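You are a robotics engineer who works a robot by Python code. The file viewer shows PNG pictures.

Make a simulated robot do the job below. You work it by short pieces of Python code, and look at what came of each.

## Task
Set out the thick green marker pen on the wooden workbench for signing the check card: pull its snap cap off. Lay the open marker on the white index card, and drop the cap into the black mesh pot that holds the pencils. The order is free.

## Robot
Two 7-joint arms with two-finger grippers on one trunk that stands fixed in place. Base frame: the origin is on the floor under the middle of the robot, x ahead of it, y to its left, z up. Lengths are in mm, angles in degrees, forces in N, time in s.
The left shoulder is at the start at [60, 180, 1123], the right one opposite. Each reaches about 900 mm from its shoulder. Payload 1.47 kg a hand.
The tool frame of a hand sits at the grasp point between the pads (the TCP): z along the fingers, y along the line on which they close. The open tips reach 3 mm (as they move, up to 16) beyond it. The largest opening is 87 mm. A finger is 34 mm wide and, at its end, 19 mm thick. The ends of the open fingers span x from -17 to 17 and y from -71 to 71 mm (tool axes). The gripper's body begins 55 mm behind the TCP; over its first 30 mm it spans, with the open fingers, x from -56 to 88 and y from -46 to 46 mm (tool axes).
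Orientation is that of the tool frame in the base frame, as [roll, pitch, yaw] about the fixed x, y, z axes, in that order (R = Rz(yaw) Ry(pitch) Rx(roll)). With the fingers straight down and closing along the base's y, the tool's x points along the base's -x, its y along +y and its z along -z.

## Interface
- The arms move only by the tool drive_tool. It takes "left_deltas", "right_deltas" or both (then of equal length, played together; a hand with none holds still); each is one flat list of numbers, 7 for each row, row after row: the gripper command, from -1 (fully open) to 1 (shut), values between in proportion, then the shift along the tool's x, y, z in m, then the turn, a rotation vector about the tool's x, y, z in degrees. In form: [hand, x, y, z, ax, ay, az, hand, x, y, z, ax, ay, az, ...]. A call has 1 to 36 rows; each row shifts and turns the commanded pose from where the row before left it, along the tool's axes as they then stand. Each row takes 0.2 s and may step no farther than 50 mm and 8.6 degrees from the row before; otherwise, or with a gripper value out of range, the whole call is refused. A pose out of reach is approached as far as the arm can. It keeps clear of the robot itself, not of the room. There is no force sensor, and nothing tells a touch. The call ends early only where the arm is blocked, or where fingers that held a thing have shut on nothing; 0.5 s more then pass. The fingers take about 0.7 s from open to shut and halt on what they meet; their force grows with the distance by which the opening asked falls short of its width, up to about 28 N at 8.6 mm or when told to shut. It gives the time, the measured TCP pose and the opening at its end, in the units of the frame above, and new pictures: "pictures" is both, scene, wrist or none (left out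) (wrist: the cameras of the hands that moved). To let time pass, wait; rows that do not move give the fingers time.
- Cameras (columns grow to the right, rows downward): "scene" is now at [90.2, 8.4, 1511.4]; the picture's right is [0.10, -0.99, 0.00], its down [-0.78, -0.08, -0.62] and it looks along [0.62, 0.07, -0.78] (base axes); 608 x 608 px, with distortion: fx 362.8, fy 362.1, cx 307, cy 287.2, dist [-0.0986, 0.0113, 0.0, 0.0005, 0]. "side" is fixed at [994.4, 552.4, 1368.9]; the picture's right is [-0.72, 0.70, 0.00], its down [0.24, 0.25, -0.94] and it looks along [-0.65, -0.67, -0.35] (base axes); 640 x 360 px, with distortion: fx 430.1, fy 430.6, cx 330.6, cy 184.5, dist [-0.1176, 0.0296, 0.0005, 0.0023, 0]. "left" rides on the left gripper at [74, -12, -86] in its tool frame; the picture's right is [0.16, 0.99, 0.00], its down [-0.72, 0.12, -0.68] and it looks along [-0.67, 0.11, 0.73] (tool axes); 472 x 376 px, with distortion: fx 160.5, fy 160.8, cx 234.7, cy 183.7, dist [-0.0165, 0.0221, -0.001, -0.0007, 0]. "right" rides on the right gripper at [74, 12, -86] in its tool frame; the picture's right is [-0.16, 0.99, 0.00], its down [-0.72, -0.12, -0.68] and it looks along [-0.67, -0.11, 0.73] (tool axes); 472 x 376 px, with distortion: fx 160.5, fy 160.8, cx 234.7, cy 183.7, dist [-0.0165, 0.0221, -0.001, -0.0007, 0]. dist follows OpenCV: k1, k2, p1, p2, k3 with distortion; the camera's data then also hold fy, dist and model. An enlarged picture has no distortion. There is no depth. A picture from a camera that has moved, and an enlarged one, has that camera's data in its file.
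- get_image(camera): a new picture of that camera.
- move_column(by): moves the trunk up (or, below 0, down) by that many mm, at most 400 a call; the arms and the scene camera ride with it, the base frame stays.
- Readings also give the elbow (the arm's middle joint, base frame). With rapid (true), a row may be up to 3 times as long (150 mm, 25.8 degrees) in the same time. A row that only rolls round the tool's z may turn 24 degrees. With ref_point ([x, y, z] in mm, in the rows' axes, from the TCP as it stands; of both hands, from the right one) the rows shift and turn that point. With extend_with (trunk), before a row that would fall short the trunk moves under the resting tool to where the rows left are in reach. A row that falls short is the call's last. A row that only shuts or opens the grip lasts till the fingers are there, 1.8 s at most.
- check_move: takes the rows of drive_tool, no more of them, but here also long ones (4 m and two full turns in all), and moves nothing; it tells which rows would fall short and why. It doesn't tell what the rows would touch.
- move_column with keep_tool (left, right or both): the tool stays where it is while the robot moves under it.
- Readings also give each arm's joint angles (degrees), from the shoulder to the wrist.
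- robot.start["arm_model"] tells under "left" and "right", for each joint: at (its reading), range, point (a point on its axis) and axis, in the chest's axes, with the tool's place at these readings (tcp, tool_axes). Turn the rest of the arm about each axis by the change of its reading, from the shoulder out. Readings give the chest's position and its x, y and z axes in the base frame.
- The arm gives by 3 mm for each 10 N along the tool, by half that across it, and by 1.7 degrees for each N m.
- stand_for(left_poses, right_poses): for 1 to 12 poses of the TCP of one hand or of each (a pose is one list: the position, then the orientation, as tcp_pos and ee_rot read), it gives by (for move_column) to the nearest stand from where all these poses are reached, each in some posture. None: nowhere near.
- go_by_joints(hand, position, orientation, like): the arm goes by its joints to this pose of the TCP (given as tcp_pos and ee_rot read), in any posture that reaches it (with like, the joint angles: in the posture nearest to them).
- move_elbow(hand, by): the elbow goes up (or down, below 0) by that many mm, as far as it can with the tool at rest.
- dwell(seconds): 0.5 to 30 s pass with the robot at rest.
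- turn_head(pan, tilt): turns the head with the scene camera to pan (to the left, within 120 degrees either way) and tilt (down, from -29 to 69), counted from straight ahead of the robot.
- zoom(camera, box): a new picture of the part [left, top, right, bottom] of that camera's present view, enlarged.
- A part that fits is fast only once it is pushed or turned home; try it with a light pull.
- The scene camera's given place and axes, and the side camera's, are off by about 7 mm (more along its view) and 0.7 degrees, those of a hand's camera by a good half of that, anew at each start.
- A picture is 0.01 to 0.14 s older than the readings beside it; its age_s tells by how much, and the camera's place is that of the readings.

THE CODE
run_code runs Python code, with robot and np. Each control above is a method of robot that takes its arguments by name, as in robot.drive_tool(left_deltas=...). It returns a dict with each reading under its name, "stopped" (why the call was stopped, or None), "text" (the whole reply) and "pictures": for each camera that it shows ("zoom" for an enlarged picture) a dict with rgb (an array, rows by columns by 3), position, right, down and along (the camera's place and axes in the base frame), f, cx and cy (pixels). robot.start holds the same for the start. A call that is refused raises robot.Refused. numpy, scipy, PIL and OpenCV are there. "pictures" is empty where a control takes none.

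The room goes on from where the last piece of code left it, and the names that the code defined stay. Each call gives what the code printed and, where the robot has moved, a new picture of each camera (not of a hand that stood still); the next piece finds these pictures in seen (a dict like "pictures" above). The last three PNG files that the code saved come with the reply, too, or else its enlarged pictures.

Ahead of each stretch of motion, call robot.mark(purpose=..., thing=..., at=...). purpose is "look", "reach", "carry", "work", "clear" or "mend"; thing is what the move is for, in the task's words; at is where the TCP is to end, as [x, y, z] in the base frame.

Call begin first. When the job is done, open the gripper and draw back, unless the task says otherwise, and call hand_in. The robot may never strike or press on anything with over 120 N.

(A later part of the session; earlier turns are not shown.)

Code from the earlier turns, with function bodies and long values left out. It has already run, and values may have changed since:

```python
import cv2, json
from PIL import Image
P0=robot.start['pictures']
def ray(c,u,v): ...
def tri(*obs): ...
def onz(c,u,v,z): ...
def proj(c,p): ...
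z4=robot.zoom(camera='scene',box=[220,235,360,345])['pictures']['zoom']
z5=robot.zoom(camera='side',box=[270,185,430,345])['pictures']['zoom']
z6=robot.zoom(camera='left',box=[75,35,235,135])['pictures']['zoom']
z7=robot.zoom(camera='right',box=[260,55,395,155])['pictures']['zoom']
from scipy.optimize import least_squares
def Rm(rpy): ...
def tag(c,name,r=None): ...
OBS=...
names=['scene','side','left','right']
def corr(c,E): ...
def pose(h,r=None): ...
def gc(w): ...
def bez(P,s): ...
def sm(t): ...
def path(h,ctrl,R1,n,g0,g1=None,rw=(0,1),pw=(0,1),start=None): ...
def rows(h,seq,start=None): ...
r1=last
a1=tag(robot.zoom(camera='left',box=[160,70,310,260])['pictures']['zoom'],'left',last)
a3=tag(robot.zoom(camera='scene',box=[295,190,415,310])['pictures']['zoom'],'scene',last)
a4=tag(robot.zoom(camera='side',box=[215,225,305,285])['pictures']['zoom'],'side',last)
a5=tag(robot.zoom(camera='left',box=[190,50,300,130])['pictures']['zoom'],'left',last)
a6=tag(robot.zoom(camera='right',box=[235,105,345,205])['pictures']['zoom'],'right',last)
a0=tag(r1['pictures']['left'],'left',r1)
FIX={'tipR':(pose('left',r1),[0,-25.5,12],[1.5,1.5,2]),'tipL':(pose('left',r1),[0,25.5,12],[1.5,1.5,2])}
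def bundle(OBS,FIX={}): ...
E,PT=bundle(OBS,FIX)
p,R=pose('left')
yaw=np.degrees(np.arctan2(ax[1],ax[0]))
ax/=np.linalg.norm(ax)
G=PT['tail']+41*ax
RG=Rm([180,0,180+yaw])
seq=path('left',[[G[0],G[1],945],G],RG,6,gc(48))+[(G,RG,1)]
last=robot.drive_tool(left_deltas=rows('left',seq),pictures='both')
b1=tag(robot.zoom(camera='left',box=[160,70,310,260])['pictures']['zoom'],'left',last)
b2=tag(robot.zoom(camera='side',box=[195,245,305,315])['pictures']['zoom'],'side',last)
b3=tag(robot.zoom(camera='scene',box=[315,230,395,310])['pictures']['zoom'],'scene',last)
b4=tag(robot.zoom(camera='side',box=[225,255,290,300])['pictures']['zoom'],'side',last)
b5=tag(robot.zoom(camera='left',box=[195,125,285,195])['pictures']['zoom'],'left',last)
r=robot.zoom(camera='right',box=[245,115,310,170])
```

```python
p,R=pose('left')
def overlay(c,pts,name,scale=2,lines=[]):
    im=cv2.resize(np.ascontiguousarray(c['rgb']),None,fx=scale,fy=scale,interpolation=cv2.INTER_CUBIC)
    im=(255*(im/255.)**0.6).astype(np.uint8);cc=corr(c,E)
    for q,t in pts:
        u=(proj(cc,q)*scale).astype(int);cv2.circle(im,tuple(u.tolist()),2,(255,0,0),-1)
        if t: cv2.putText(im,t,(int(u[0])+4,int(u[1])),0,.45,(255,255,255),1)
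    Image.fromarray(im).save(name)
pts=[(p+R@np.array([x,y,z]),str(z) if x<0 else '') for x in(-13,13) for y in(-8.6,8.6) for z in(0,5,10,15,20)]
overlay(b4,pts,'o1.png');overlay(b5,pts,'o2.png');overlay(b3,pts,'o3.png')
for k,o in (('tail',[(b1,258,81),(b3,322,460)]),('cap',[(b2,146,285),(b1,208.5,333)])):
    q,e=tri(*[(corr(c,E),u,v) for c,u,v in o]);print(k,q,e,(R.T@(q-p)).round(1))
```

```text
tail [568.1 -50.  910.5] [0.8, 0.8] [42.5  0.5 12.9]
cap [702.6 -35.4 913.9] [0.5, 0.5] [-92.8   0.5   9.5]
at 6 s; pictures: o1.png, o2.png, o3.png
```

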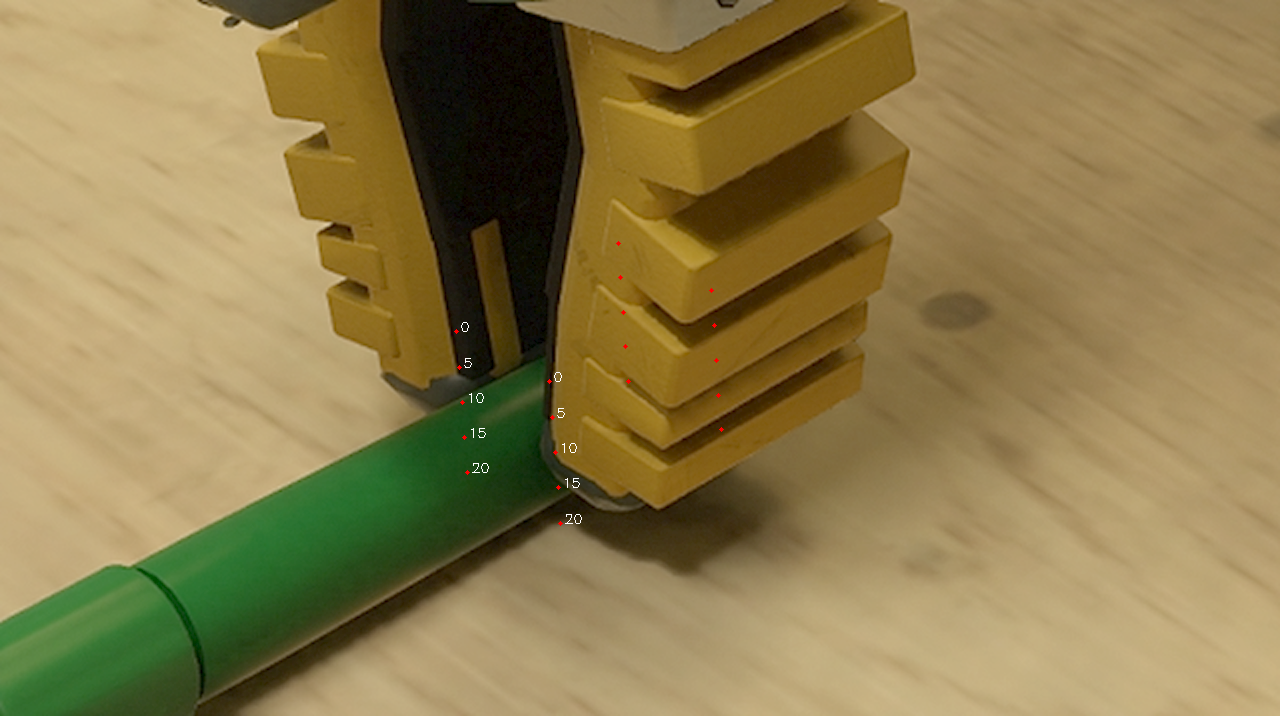

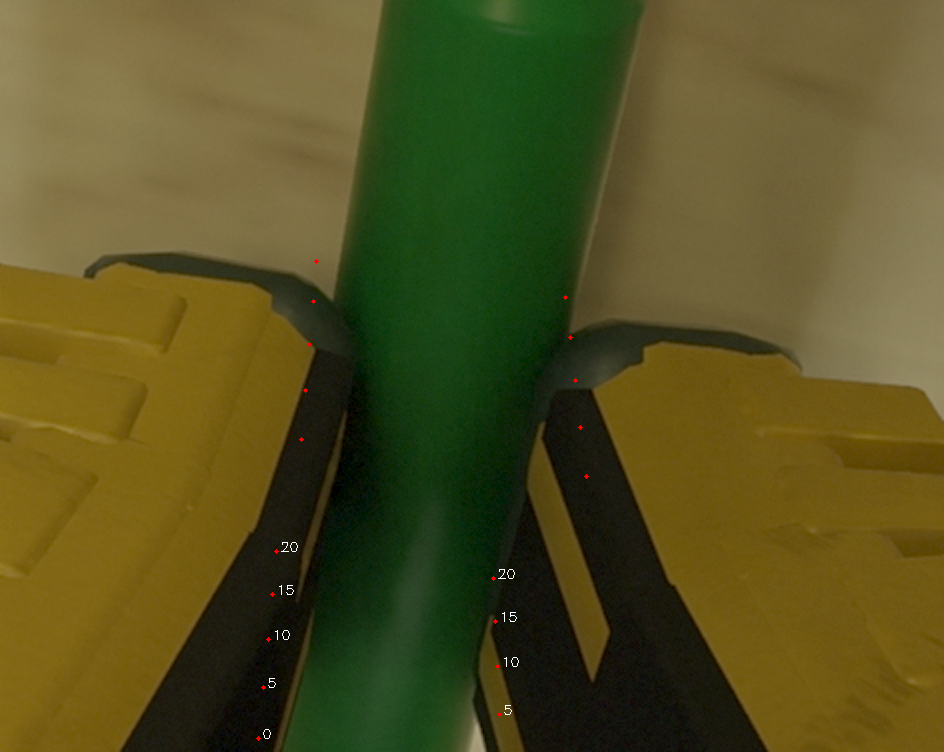

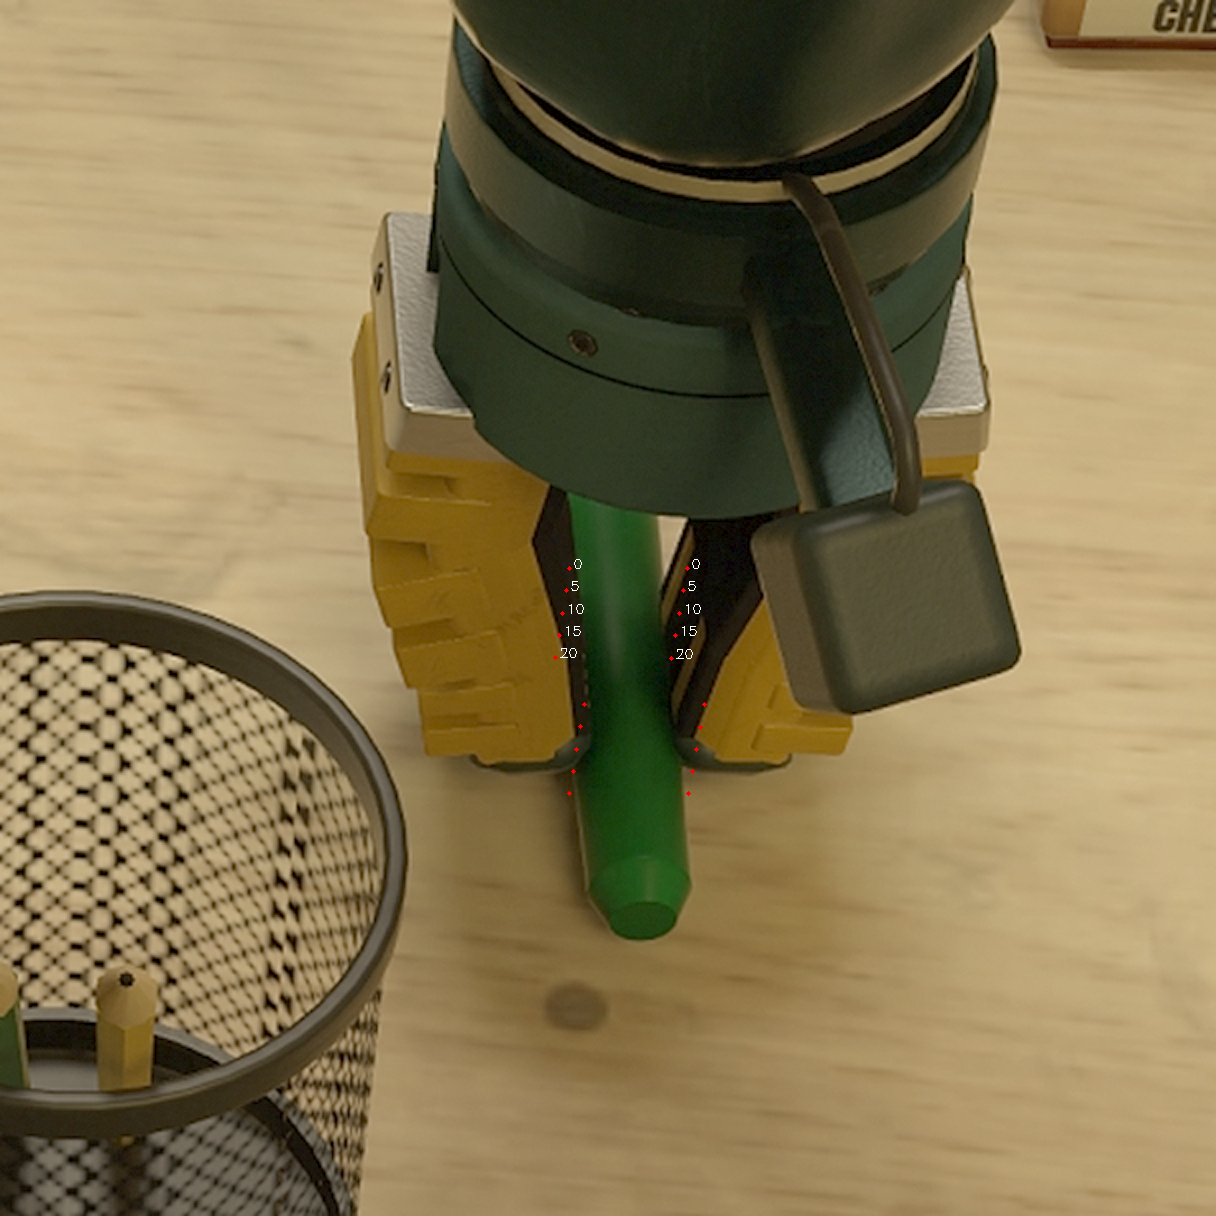

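```python
last=robot.dwell(seconds=0.5);print(last['text'])
b4=tag(robot.zoom(camera='side',box=[225,255,290,300])['pictures']['zoom'],'side',last)
b5=tag(robot.zoom(camera='left',box=[195,125,285,195])['pictures']['zoom'],'left',last)
```

```text
t: 7.0
left_tcp_pos: [610.4, -46.1, 923.5]
left_ee_rot: [179.7, 0.0, -173.9]
left_grip_width: 0.0
left_joint angles: [-17.4, 61.6, 5.7, 76.7, -30.3, 53.4, 47.4]
left_elbow: [380.7, 130.3, 1290.9]
right_tcp_pos: [445.7, -130.1, 1263.6]
right_ee_rot: [-179.9, 0.0, -180.0]
right_grip_width: 86.8
right_joint angles: [-15.6, 7.7, 7.9, 98.9, -19.6, 82.2, 27.6]
right_elbow: [140.4, -274.6, 1466.8]
trunk travel left (down, up): [-122.0, 108.0]
chest position: [29.3, -0.2, 1122.8]
chest axes: [[1.0, 0.0, 0.0003], [0.0, 1.0, 0.0], [-0.0003, 0.0, 1.0]]
head pan, tilt: [6.0, 51.5]
at 7 s; pictures: scene, side, 031_zoom.png, 032_zoom.png
```

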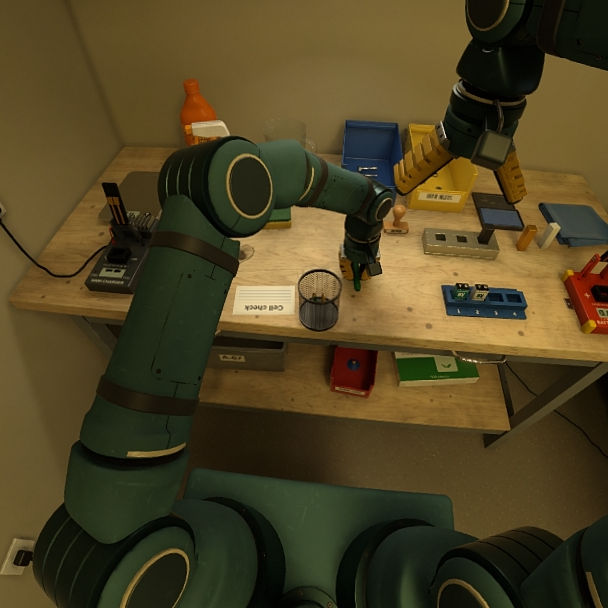

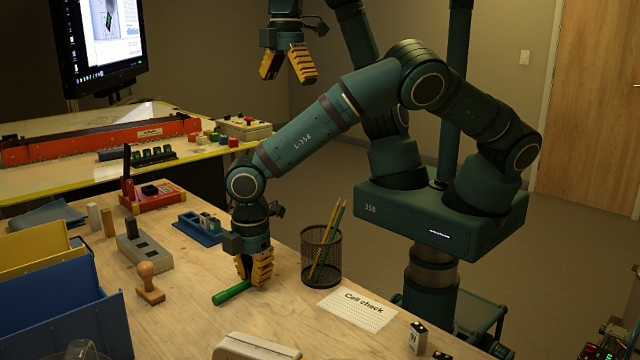

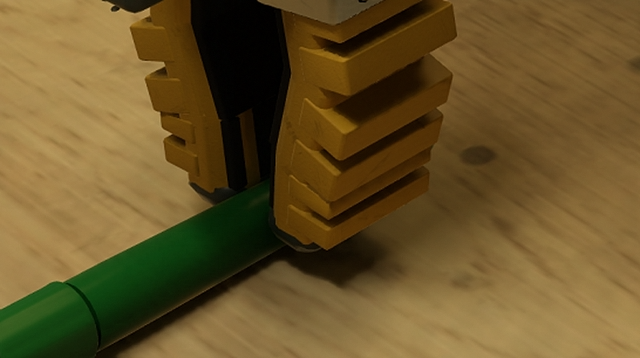

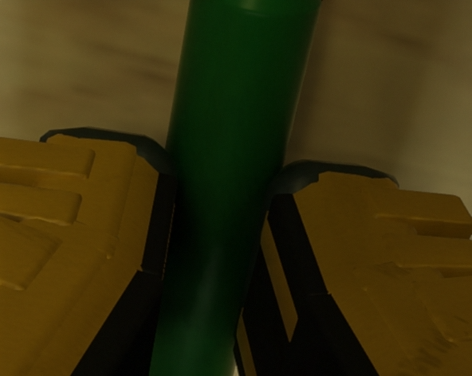

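```python
robot.mark(purpose='mend',thing='green marker pen',at=[610.3,-45.5,917.5])
g=gc(36)
last=robot.drive_tool(left_deltas=[g,0,0,0,0,0,0, g,0,0,0.0025,0,0,0, g,0,0,0.002,0,0,0]);print(last['text'])
b4=tag(robot.zoom(camera='side',box=[225,255,290,300])['pictures']['zoom'],'side',last)
b5=tag(robot.zoom(camera='left',box=[185,105,295,195])['pictures']['zoom'],'left',last)
```

```text
t: 8.4
left_tcp_pos: [610.5, -44.9, 916.9]
left_ee_rot: [179.8, 0.0, -173.9]
left_grip_width: 37.6
left_joint angles: [-17.3, 62.2, 5.5, 76.8, -30.5, 52.7, 47.5]
left_elbow: [382.9, 131.2, 1287.5]
right_tcp_pos: [446.0, -130.1, 1263.6]
right_ee_rot: [-179.9, 0.0, -180.0]
right_grip_width: 86.8
right_joint angles: [-15.6, 7.7, 7.9, 98.9, -19.6, 82.2, 27.6]
right_elbow: [140.4, -274.6, 1466.8]
left joints allow a turn about the tool's z of: [240.0, -150.0]
trunk travel left (down, up): [-122.0, 108.0]
chest position: [29.5, -0.2, 1122.8]
chest axes: [[1.0, 0.0, 0.0001], [0.0, 1.0, 0.0001], [-0.0001, -0.0001, 1.0]]
head pan, tilt: [6.0, 51.5]
at 8 s; pictures: scene, left, side, 035_zoom.png, 036_zoom.png
```

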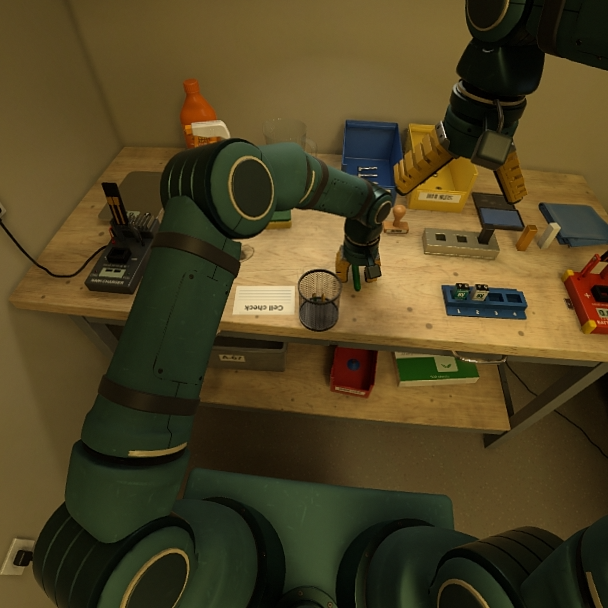

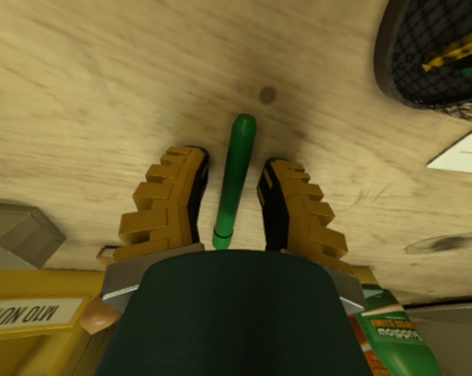

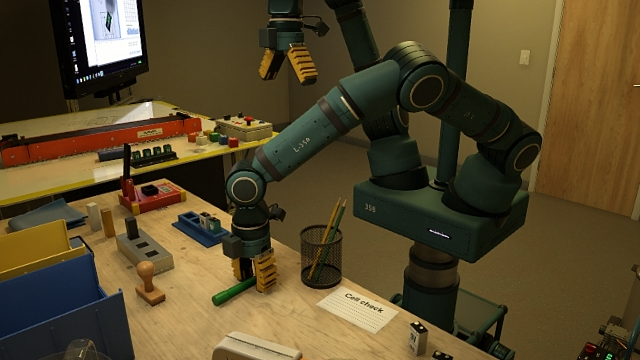

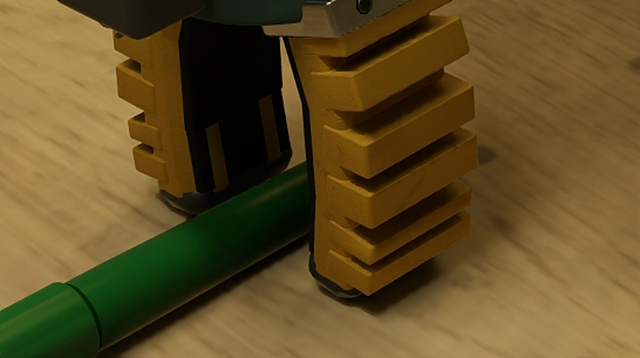

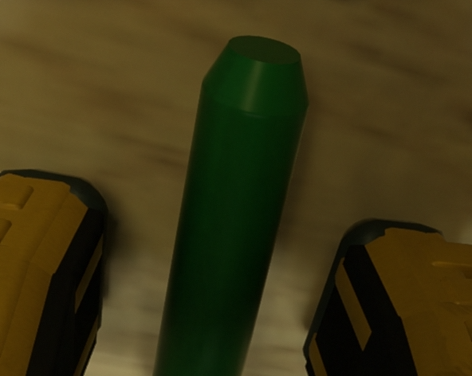

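```python
robot.mark(purpose='reach',thing='green marker pen',at=[610.5,-45,917])
last=robot.drive_tool(left_deltas=[1,0,0,0,0,0,0]*2);print(last['text'])
r3=last
b4=tag(robot.zoom(camera='side',box=[195,245,305,315])['pictures']['zoom'],'side',last)
b5=tag(robot.zoom(camera='left',box=[160,90,310,260])['pictures']['zoom'],'left',last)
b3=tag(robot.zoom(camera='scene',box=[315,230,395,310])['pictures']['zoom'],'scene',last)
```

```text
t: 9.5
left_tcp_pos: [611.9, -45.3, 918.4]
left_ee_rot: [179.8, 0.1, -173.9]
left_grip_width: 4.1
left_joint angles: [-17.3, 62.0, 5.6, 76.8, -30.4, 52.8, 47.4]
left_elbow: [382.5, 128.2, 1288.1]
right_tcp_pos: [445.7, -130.1, 1263.6]
right_ee_rot: [-179.9, 0.0, -180.0]
right_grip_width: 86.8
right_joint angles: [-15.6, 7.7, 7.9, 98.9, -19.6, 82.2, 27.6]
right_elbow: [140.4, -274.6, 1466.8]
left joints allow a turn about the tool's z of: [240.0, -150.0]
trunk travel left (down, up): [-122.0, 108.0]
chest position: [29.3, -0.2, 1122.8]
chest axes: [[1.0, 0.0, 0.0003], [0.0, 1.0, 0.0], [-0.0003, 0.0, 1.0]]
head pan, tilt: [6.0, 51.5]
at 10 s; pictures: scene, left, side, 039_zoom.png, 040_zoom.png, 041_zoom.png
```

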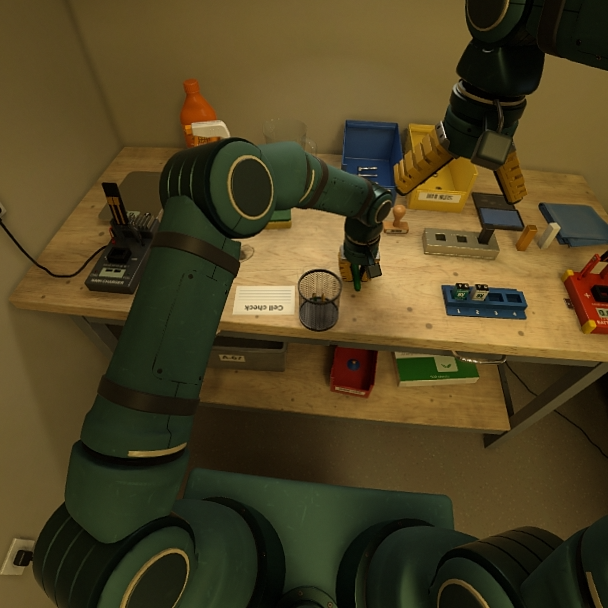

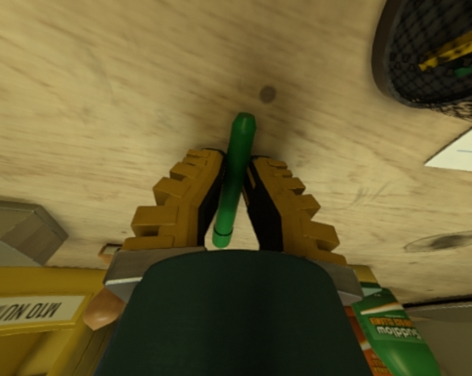

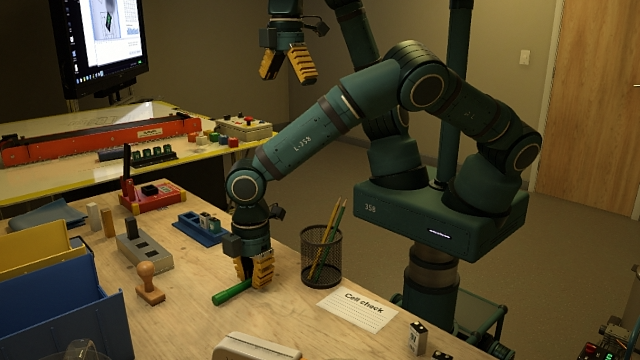

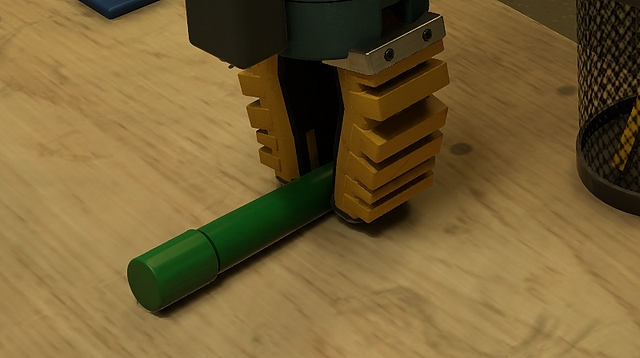

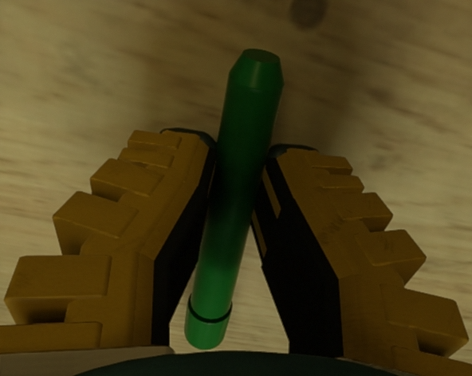

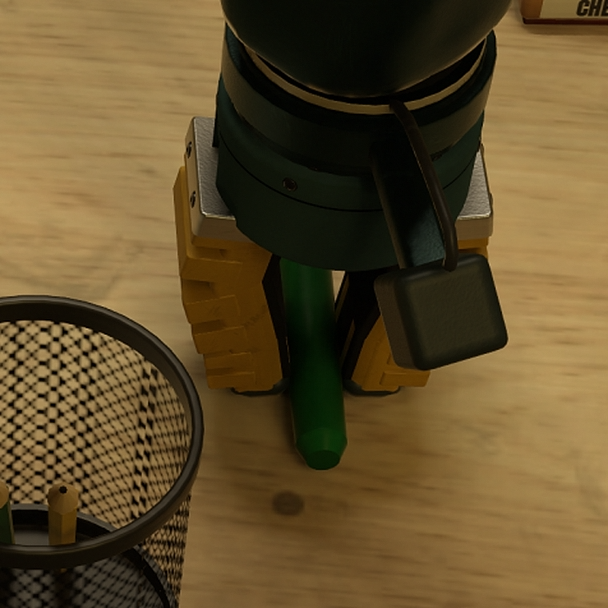

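```python
RL=Rm([180,0,96.3]);PL=np.array([585,105,1070.])
RR=Rm([180,40,-83.7])
capc=PL+RL@np.array([-78,0,5.5]);PRg=capc-RR@np.array([-2,0,-2]);PRp=PRg-50*RR[:,2]
print(capc,PRg,PRp)
n=20
sl=path('left',[[612,-45,1010],[610,-20,1070],PL],RL,n,1,rw=(0.15,0.92),pw=(0,0.85))
sr=path('right',[[520,-190,1250],PRp-110*RR[:,2],PRp],RR,n,-1,gc(52))
print([round(float(np.linalg.norm(a[0]-100*a[1][:,2]-b[0]))) for a,b in zip(sl,sr)])
print([a[0].round().tolist() for a in sl])
L=rows('left',sl);Rr=rows('right',sr)
print(robot.check_move(left_deltas=rows('left',sl+[sl[-1]]*4),right_deltas=rows('right',sr+[(PRp+(PRg-PRp)*k/4,RR,gc(52)) for k in(1,2,3,4)]))['text'])
```

```text
[ 593.55927627   27.47104547 1064.5       ] [ 593.58632727   27.22602051 1061.68233589] [ 597.11312005   -4.71926882 1099.98455805]
[300, 288, 273, 256, 237, 217, 196, 176, 158, 143, 132, 126, 125, 127, 132, 136, 139, 134, 132, 131]
[[612.0, -45.0, 926.0], [612.0, -45.0, 936.0], [612.0, -44.0, 949.0], [612.0, -43.0, 963.0], [611.0, -40.0, 978.0], [611.0, -36.0, 993.0], [610.0, -30.0, 1008.0], [609.0, -22.0, 1022.0], [607.0, -12.0, 1035.0], [605.0, 1.0, 1045.0], [602.0, 15.0, 1054.0], [599.0, 32.0, 1060.0], [596.0, 49.0, 1065.0], [593.0, 66.0, 1068.0], [590.0, 82.0, 1069.0], [587.0, 95.0, 1070.0], [585.0, 105.0, 1070.0], [585.0, 105.0, 1070.0], [585.0, 105.0, 1070.0], [585.0, 105.0, 1070.0]]
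left 20 rows, max step [17.9  7.7]
right 20 rows, max step [21.   6.8]
left 24 rows, max step [17.9  7.7]
right 24 rows, max step [21.   6.8]
every row is in reach
at 10 s; pictures: scene, side
```

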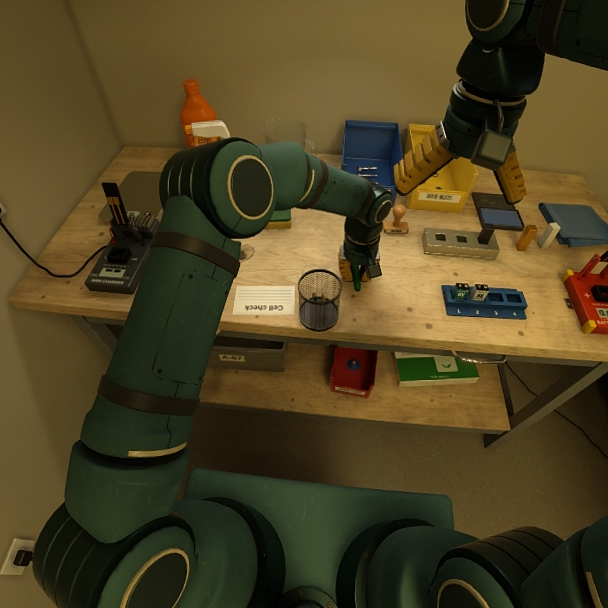

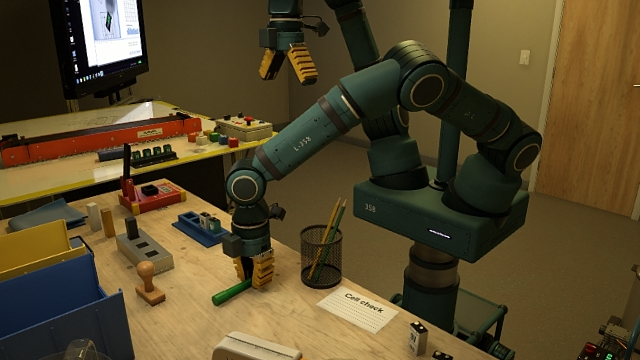

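```python
sr=path('right',[[520,-185,1250],PRp-110*RR[:,2],PRp],RR,n,-1,gc(52),pw=(0.15,1))
robot.mark(purpose='carry',thing='green marker pen',at=PL.tolist())
last=robot.drive_tool(left_deltas=rows('left',sl),right_deltas=rows('right',sr),pictures='both');print(last['text'])
r4=last
c1=tag(robot.zoom(camera='right',box=[160,80,320,230])['pictures']['zoom'],'right',last)
def zat(cam,p,w):
    c=robot.get_image(camera=cam)['pictures'][cam];u,v=proj(c,p);H,W=c['rgb'].shape[:2];h=w*H/W
    return tag(robot.zoom(camera=cam,box=[int(max(0,u-w/2)),int(max(0,v-h/2)),int(min(W,u+w/2)),int(min(H,v+h/2))])['pictures']['zoom'],cam,last)
c2=zat('side',capc+[0,20,10],160);c3=zat('scene',capc+[0,30,10],130)
```

```text
left 20 rows, max step [17.9  7.7]
right 20 rows, max step [24.4  6.8]
t: 14.0
left_tcp_pos: [583.0, 104.4, 1068.0]
left_ee_rot: [-180.0, 0.2, 96.6]
left_grip_width: 2.1
left_joint angles: [5.9, 38.6, 27.1, 90.5, -39.4, 66.5, -46.5]
left_elbow: [313.5, 278.7, 1366.2]
right_tcp_pos: [598.1, -2.8, 1100.1]
right_ee_rot: [-179.9, 40.3, -83.8]
right_grip_width: 53.0
right_joint angles: [5.8, 41.6, 23.5, 84.8, 6.2, 55.9, -86.8]
right_elbow: [328.3, -277.3, 1353.2]
left joints allow a turn about the tool's z of: [140.0, -290.0]
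right joints allow a turn about the tool's z of: [290.0, -130.0]
trunk travel left (down, up): [-122.0, 108.0]
chest position: [29.5, -0.2, 1122.8]
chest axes: [[1.0, 0.0, 0.0001], [0.0, 1.0, 0.0], [-0.0001, 0.0, 1.0]]
head pan, tilt: [6.0, 51.5]
at 14 s; pictures: scene, right, left, side, 046_zoom.png, 048_zoom.png, 050_zoom.png
```

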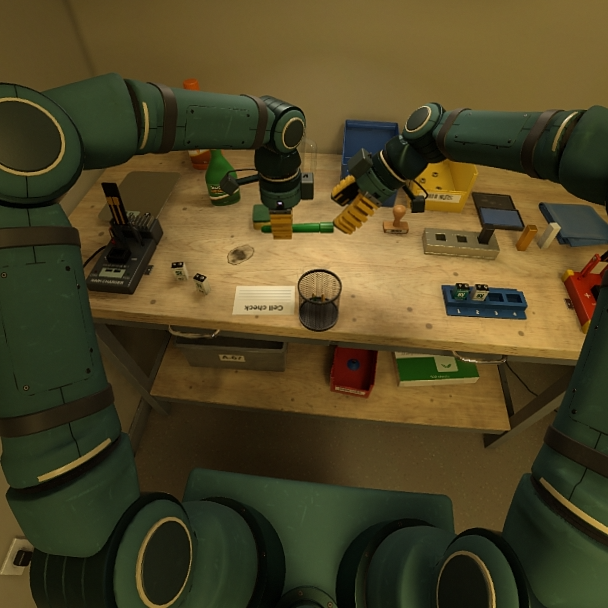

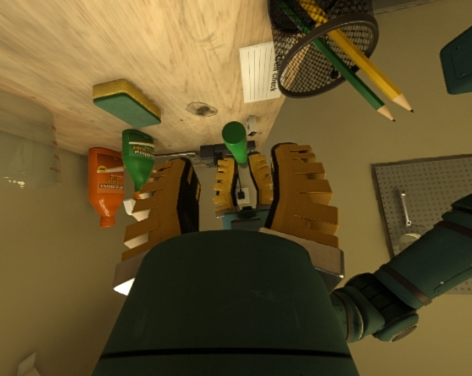

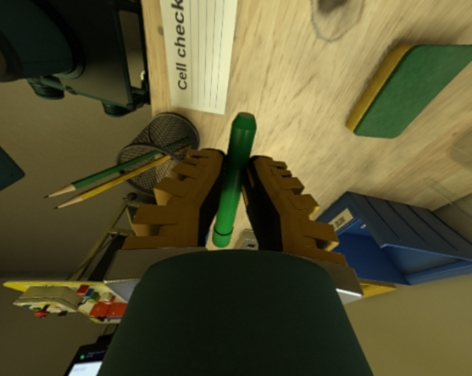

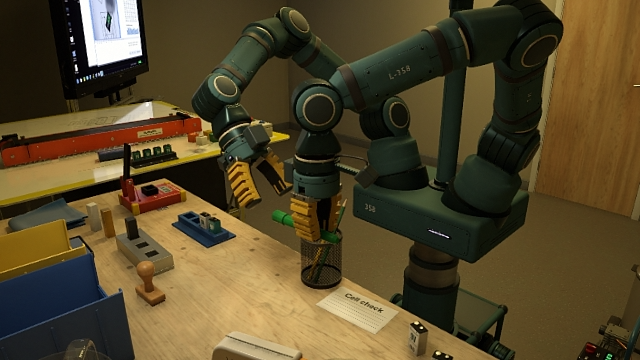

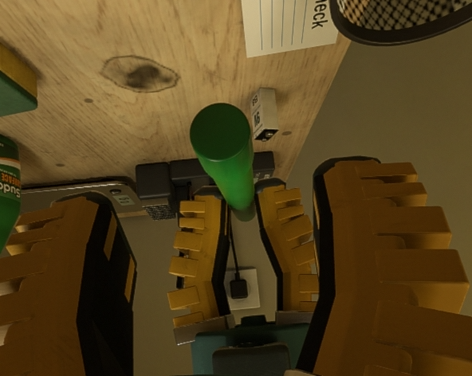

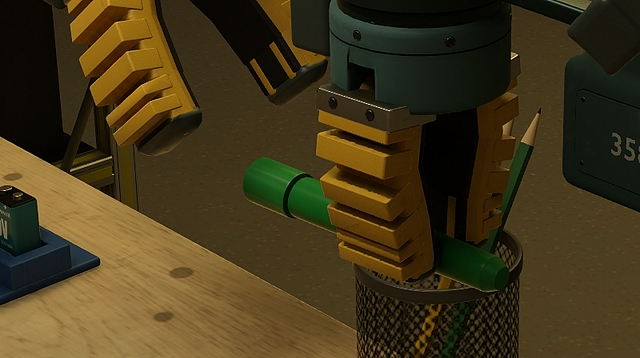

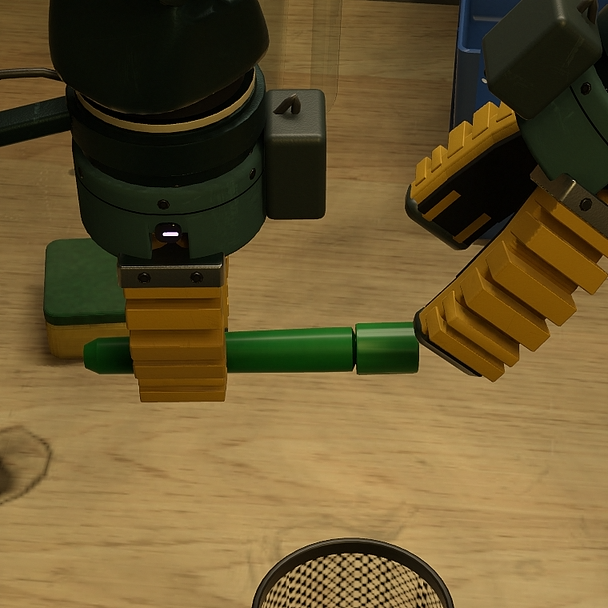

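```python
pl,Rl=pose('left');pr,Rr_=pose('right')
def T(*o): return tri(*[(corr(c,E),u,v) for c,u,v in o])
ce,e=T((c1,218.5,131),(c3,418,348),(c2,257,176));print('cap end',ce,e,(Rl.T@(ce-pl)).round(1),(Rr_.T@(ce-pr)).round(1))
cm,e=T((c3,357,349),(c2,297,195));print('mouth',cm,e,(Rl.T@(cm-pl)).round(1),(Rr_.T@(cm-pr)).round(1))
tl,e=T((c3,85,356),(c2,503,278));print('tail',tl,e,(Rl.T@(tl-pl)).round(1),(Rr_.T@(tl-pr)).round(1))
for nm,o in (('far tip',((c3,433,233),(c2,183,133))),('near tip',((c3,442,351),(c2,297,85)))):
    q,e=T(*o);print(nm,q,e,(Rr_.T@(q-pr)).round(1))
for x in(-65,-91): print('from left model',(Rr_.T@(pl+Rl@np.array([x,0,5])-pr)).round(1))
overlay(c1,[(pr+Rr_@np.array([x,y,z]),'') for x,y,z in [(14,26,10),(14,-26,10),(14,0,10),(8,0,20),(8,0,30),(8,0,40)]],'o1.png')
```

```text
cap end [ 594.2   11.1 1061.4] [1.2, 1.0, 1.2] [-93.9   0.4   6.9] [14.2  2.4 38.7]
mouth [ 591.1   35.7 1060.7] [0.5, 0.5] [-69.1   0.2   7.5] [-4.3  2.9 55.3]
tail [ 577.8  145.4 1057.8] [0.1, 0.1] [41.4 -0.5 10.1] [-86.7   4.4 129. ]
far tip [ 628.4    8.9 1092.1] [0.8, 0.8] [ -1.2 -31.4  11.6]
near tip [5.602e+02 9.000e-01 1.092e+03] [1.8, 1.8] [-0.7 37.3 11.1]
from left model [-9.1  3.1 56.1]
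from left model [10.7  2.9 39.2]
at 14 s; pictures: o1.png
```

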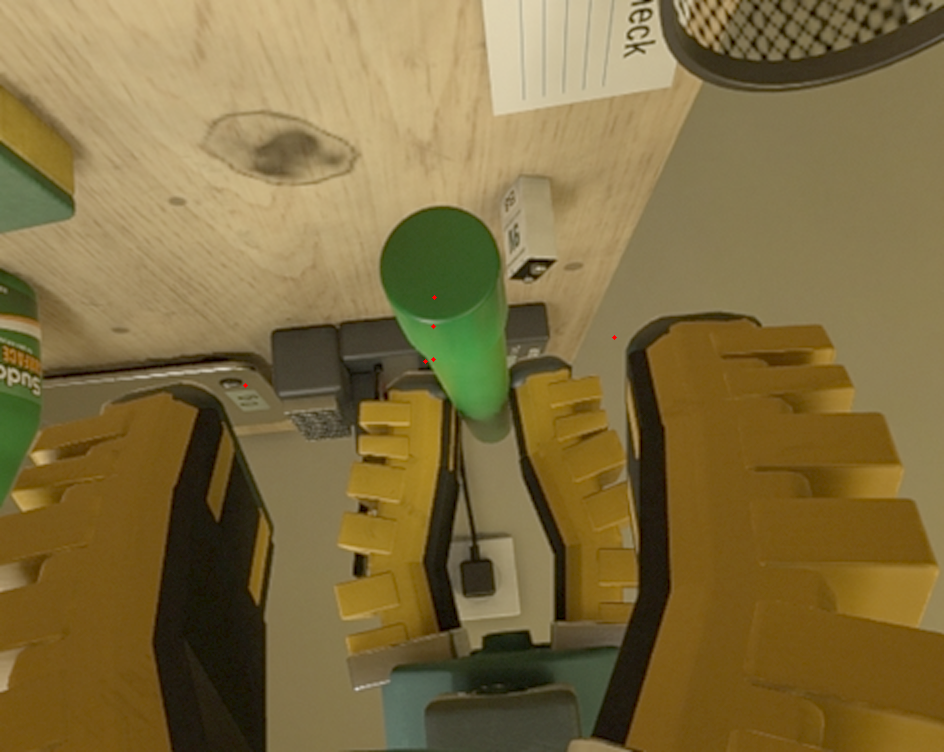

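```python
PRg=pr+Rr_@np.array([7.7,2.0,49.5])
sr=path('right',[pr+Rr_@np.array([7.7,2,25]),PRg],Rr_,5,gc(52))+[(PRg,Rr_,1)]*3
robot.mark(purpose='reach',thing='snap cap',at=PRg.tolist())
last=robot.drive_tool(right_deltas=rows('right',sr),pictures='both');print(last['text'])
r5=last
c1=tag(robot.zoom(camera='right',box=[160,80,320,230])['pictures']['zoom'],'right',last)
c2=zat('side',capc+[0,20,10],160);c3=zat('scene',capc+[0,30,10],130)
```

```text
right 8 rows, max step [13.2  0. ]
t: 16.6
left_tcp_pos: [584.0, 105.4, 1067.2]
left_ee_rot: [180.0, 0.0, 96.5]
left_grip_width: 2.0
left_joint angles: [5.8, 38.7, 27.0, 90.5, -39.6, 66.6, -46.5]
left_elbow: [312.9, 279.4, 1366.1]
right_tcp_pos: [593.1, 22.8, 1058.3]
right_ee_rot: [-179.9, 40.3, -83.8]
right_grip_width: 10.3
right_joint angles: [4.8, 45.2, 23.2, 87.6, 5.6, 49.6, -87.2]
right_elbow: [343.0, -267.5, 1337.5]
right joints allow a turn about the tool's z of: [290.0, -130.0]
trunk travel left (down, up): [-122.0, 108.0]
chest position: [29.6, -0.2, 1122.8]
chest axes: [[1.0, 0.0, 0.0], [0.0, 1.0, 0.0], [0.0, 0.0, 1.0]]
head pan, tilt: [6.0, 51.5]
at 17 s; pictures: scene, right, side, 053_zoom.png, 055_zoom.png, 057_zoom.png
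```

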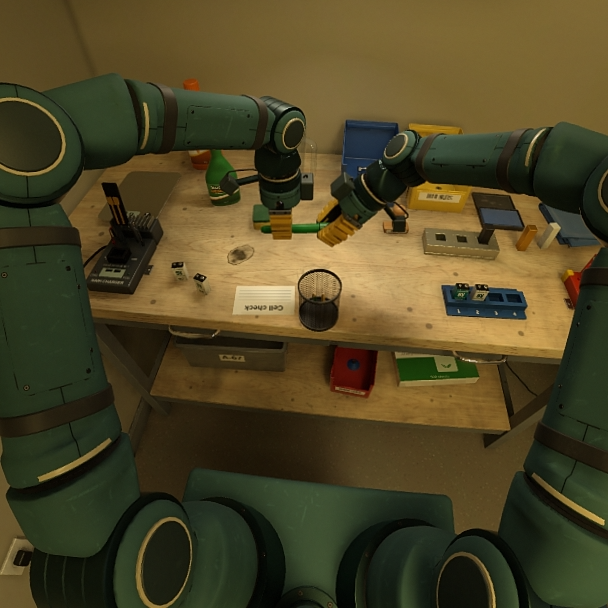

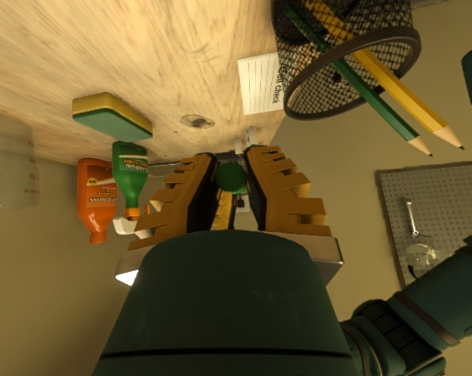

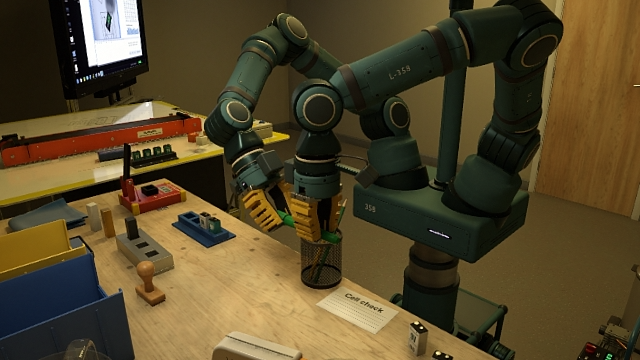

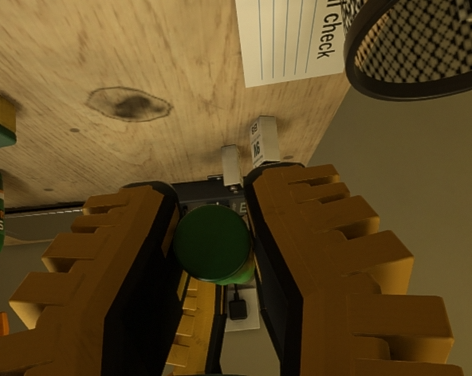

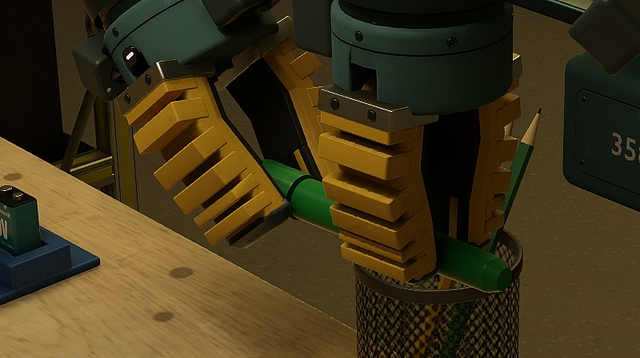

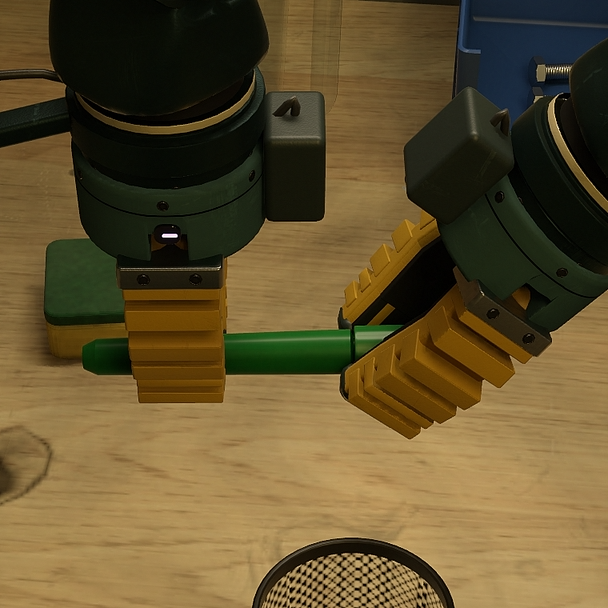

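```python
d=ce-tl;d[2]*=0.7;d/=np.linalg.norm(d);print(d)
pl,Rl=pose('left');pr,Rr_=pose('right')
ss=[1.5,3.5,6,9,13,18,22,25]
robot.mark(purpose='work',thing='snap cap',at=(pr+25*d).tolist())
last=robot.drive_tool(left_deltas=rows('left',[(pl-s*d,Rl,1) for s in ss]),right_deltas=rows('right',[(pr+s*d,Rr_,1) for s in ss]),pictures='both');print(last['text'])
r6=last
c1=tag(robot.zoom(camera='right',box=[160,80,320,230])['pictures']['zoom'],'right',last)
c2=zat('side',capc+[0,50,10],180);c3=zat('scene',capc+[0,45,0],130)
```

```text
[ 0.12119322 -0.99245424  0.01862237]
left 8 rows, max step [5. 0.]
right 8 rows, max step [5. 0.]
t: 18.6
left_tcp_pos: [580.6, 130.7, 1068.0]
left_ee_rot: [180.0, 0.2, 96.6]
left_grip_width: 2.4
left_joint angles: [8.6, 36.7, 26.9, 92.1, -38.9, 65.7, -49.0]
left_elbow: [307.1, 291.0, 1371.4]
right_tcp_pos: [596.1, -3.7, 1058.8]
right_ee_rot: [-179.9, 40.3, -83.8]
right_grip_width: 9.7
right_joint angles: [7.4, 44.3, 23.4, 87.5, 5.6, 51.4, -89.1]
right_elbow: [337.8, -280.6, 1336.0]
left joints allow a turn about the tool's z of: [140.0, -290.0]
right joints allow a turn about the tool's z of: [300.0, -130.0]
trunk travel left (down, up): [-122.0, 108.0]
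chest position: [29.6, -0.1, 1122.8]
chest axes: [[1.0, 0.0, 0.0], [0.0, 1.0, -0.0001], [0.0, 0.0001, 1.0]]
head pan, tilt: [6.0, 51.5]
at 19 s; pictures: scene, right, left, side, 060_zoom.png, 062_zoom.png, 064_zoom.png
```

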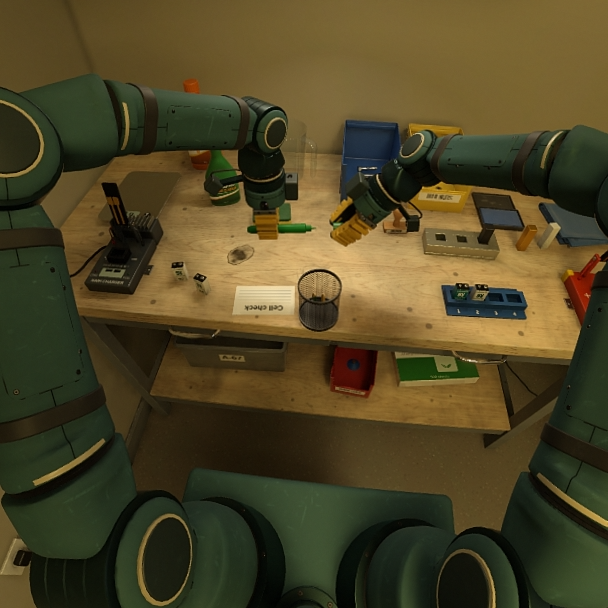

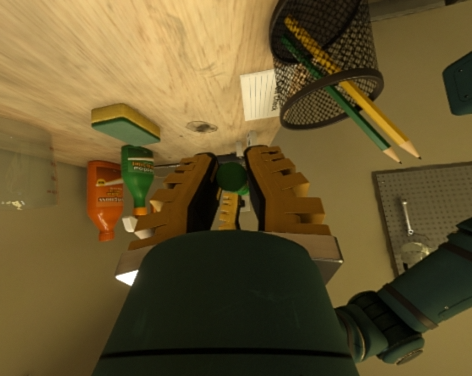

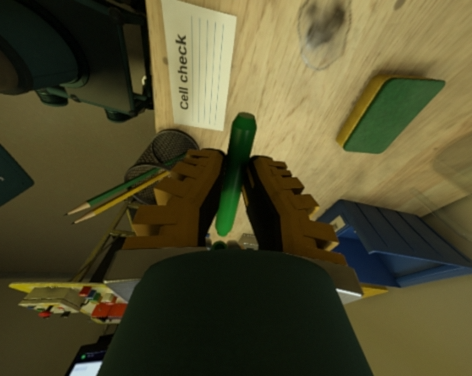

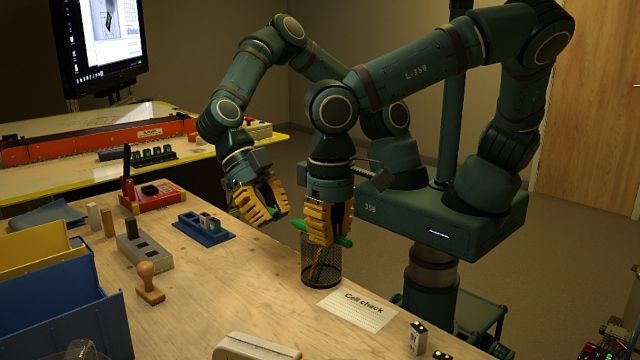

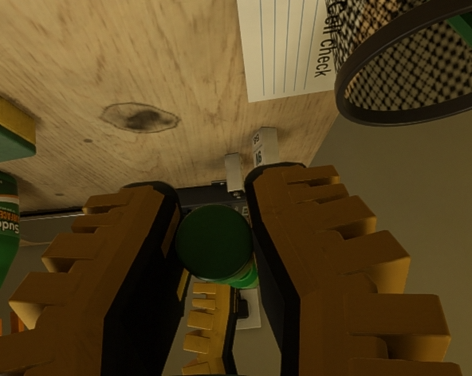

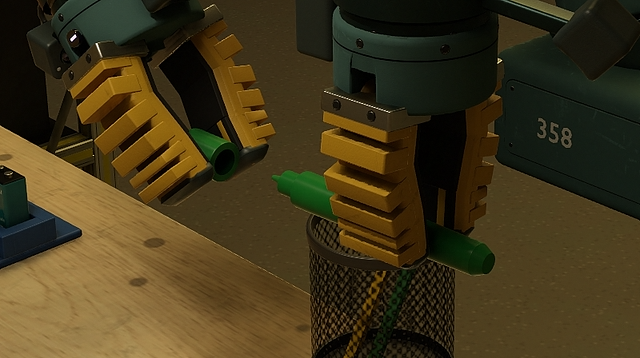

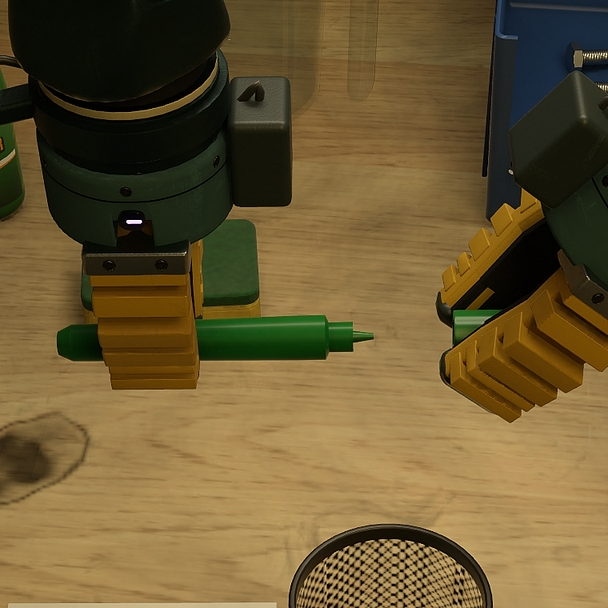

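```python
pl,Rl=pose('left');pr,Rr_=pose('right')
for nm,o in (('nib',((c3,374,336),(c2,272,177))),('tail',((c3,57,343),(c2,487,264)))):
    q,e=T(*o);print(nm,q,e,(Rl.T@(q-pl)).round(1))
q,e=T((c3,454,335),(c2,224,162));print('mouth',q,e,(Rr_.T@(q-pr)).round(1))
rim=[(z4,[(434,212),(338,290),(530,290),(432,369)]),(z5,[(208.5,108),(303,110),(256,87)]),(z6,[(68,187),(165,281),(207,240)]),(z7,[(117,200),(175,253),(268,155)])]
def rr(x): return [np.linalg.norm((lambda o,d:o+d*(x[2]-o[2])/d[2])(*ray(corr(c,E),u,v))[:2]-x[:2])-x[3] for c,l in rim for u,v in l]
s=least_squares(rr,[500,27,1000,42]);print(s.x.round(1),np.round(s.fun,1));POT=s.x
C=np.mean([PT[k] for k in('cnr','cnl','cfl','cfr')],0);cu=PT['cnl']+PT['cfl']-PT['cnr']-PT['cfr'];print(C,np.degrees(np.arctan2(cu[1],cu[0])))
lc=tag(r6['pictures']['left'],'left',r6)
print([onz(corr(lc,E),u,v,904.5) for u,v in((173,124),(223,130),(237,16))])
print('bat',T((P0['scene'],201,277),(P0['side'],418.5,326)),T((P0['scene'],178,264),(P0['side'],442,355)))
```

```text
nib [ 588.9   44.  1061. ] [0.3, 0.3] [-87.1  -1.7   7.3]
tail [ 574.6  171.  1058.1] [0.6, 0.6] [40.8 -1.3  9.8]
mouth [ 593.5   12.2 1060.2] [0.1, 0.1] [-13.2   0.9   9.3]
[502.   28.  998.1  41.6] [ 1.  -0.9 -0.6  1.4 -0.8 -1.4  0.8 -0.7 -0.1  1.5  0.3 -0.  -0.5]
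[527.3034007  144.60863691 904.75989838] 96.35401701060246
[array([496.6,  76.4, 904.5]), array([573. ,  88. , 904.5]), array([559.8, 212.6, 904.5])]
bat (array([539.4, 277.4, 948.6]), [0.9, 0.9]) (array([569.1, 337.3, 949.6]), [0.7, 0.7])
at 19 s; pictures: none, as the robot has not moved
```

```python
RL2=Rm([180,-0.6,96.4])
print('axis in base',RL2@np.array([128,0,2.3]))
PL2=C+22*RL2[:,0]+0.8*RL2[:,1];PL2[2]=920.0
PR2=np.array([516,28,1037.])-Rr_@np.array([-3.2,0.5,0.8]);print(PL2,PR2)
n=13
sl=path('left',[[535,172,1062],[PL2[0],PL2[1],1020],[PL2[0],PL2[1],945],PL2],RL2,n,1)
sr=path('right',[[545,15,1058],PR2],Rr_,n,1,pw=(0.15,1))
print([(round(np.linalg.norm((a[0]+a[1]@[-87,0,8])[:2]-POT[:2])-42),round(a[0][2])) for a in sl])
L=rows('left',sl);Rr=rows('right',sr)
print(robot.check_move(left_deltas=L,right_deltas=Rr)['text'])
```

```text
axis in base [-14.26992574 127.21925407  -0.95948552]
[525.64623298 166.55950752 920.        ] [ 516.81520641   25.11261925 1035.54107199]
[(43, 1067), (37, 1064), (31, 1058), (28, 1048), (25, 1035), (23, 1018), (22, 999), (21, 979), (20, 960), (20, 944), (20, 932), (20, 924), (20, 920)]
left 13 rows, max step [20.2  0.1]
right 13 rows, max step [10.7  0. ]
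every row is in reach
at 19 s; pictures: scene, side
```

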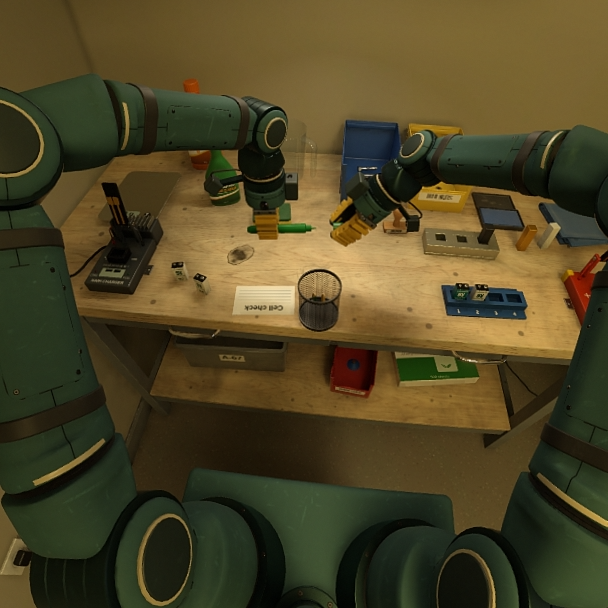

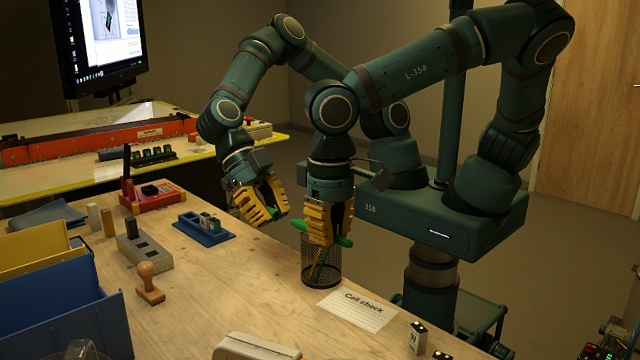

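```python
robot.mark(purpose='carry',thing='open marker to the white index card, cap to the black mesh pot',at=PL2.tolist())
last=robot.drive_tool(left_deltas=L,right_deltas=Rr,pictures='both');print(last['text'])
r7=last
c1=zat('side',[505,28,1010],170)
c2=zat('side',C+[0,0,15],110);c3=zat('scene',[520,90,950],170)
```

```text
t: 21.5
left_tcp_pos: [525.7, 167.0, 920.8]
left_ee_rot: [180.0, -0.7, 96.1]
left_grip_width: 3.7
left_joint angles: [13.5, 41.6, 19.2, 109.3, -51.7, 44.6, -40.5]
left_elbow: [322.3, 313.9, 1338.3]
right_tcp_pos: [517.0, 25.8, 1034.4]
right_ee_rot: [-179.9, 40.3, -83.8]
right_grip_width: 9.7
right_joint angles: [8.0, 39.0, 25.8, 106.4, 7.5, 37.4, -88.9]
right_elbow: [314.3, -290.5, 1363.5]
left joints allow a turn about the tool's z of: [140.0, -310.0]
right joints allow a turn about the tool's z of: [300.0, -140.0]
trunk travel left (down, up): [-122.0, 108.0]
chest position: [29.8, -0.2, 1122.2]
chest axes: [[1.0, 0.0, 0.0003], [0.0, 1.0, 0.0001], [-0.0003, -0.0001, 1.0]]
head pan, tilt: [6.0, 51.5]
at 22 s; pictures: scene, right, left, side, 070_zoom.png, 072_zoom.png, 074_zoom.png
```

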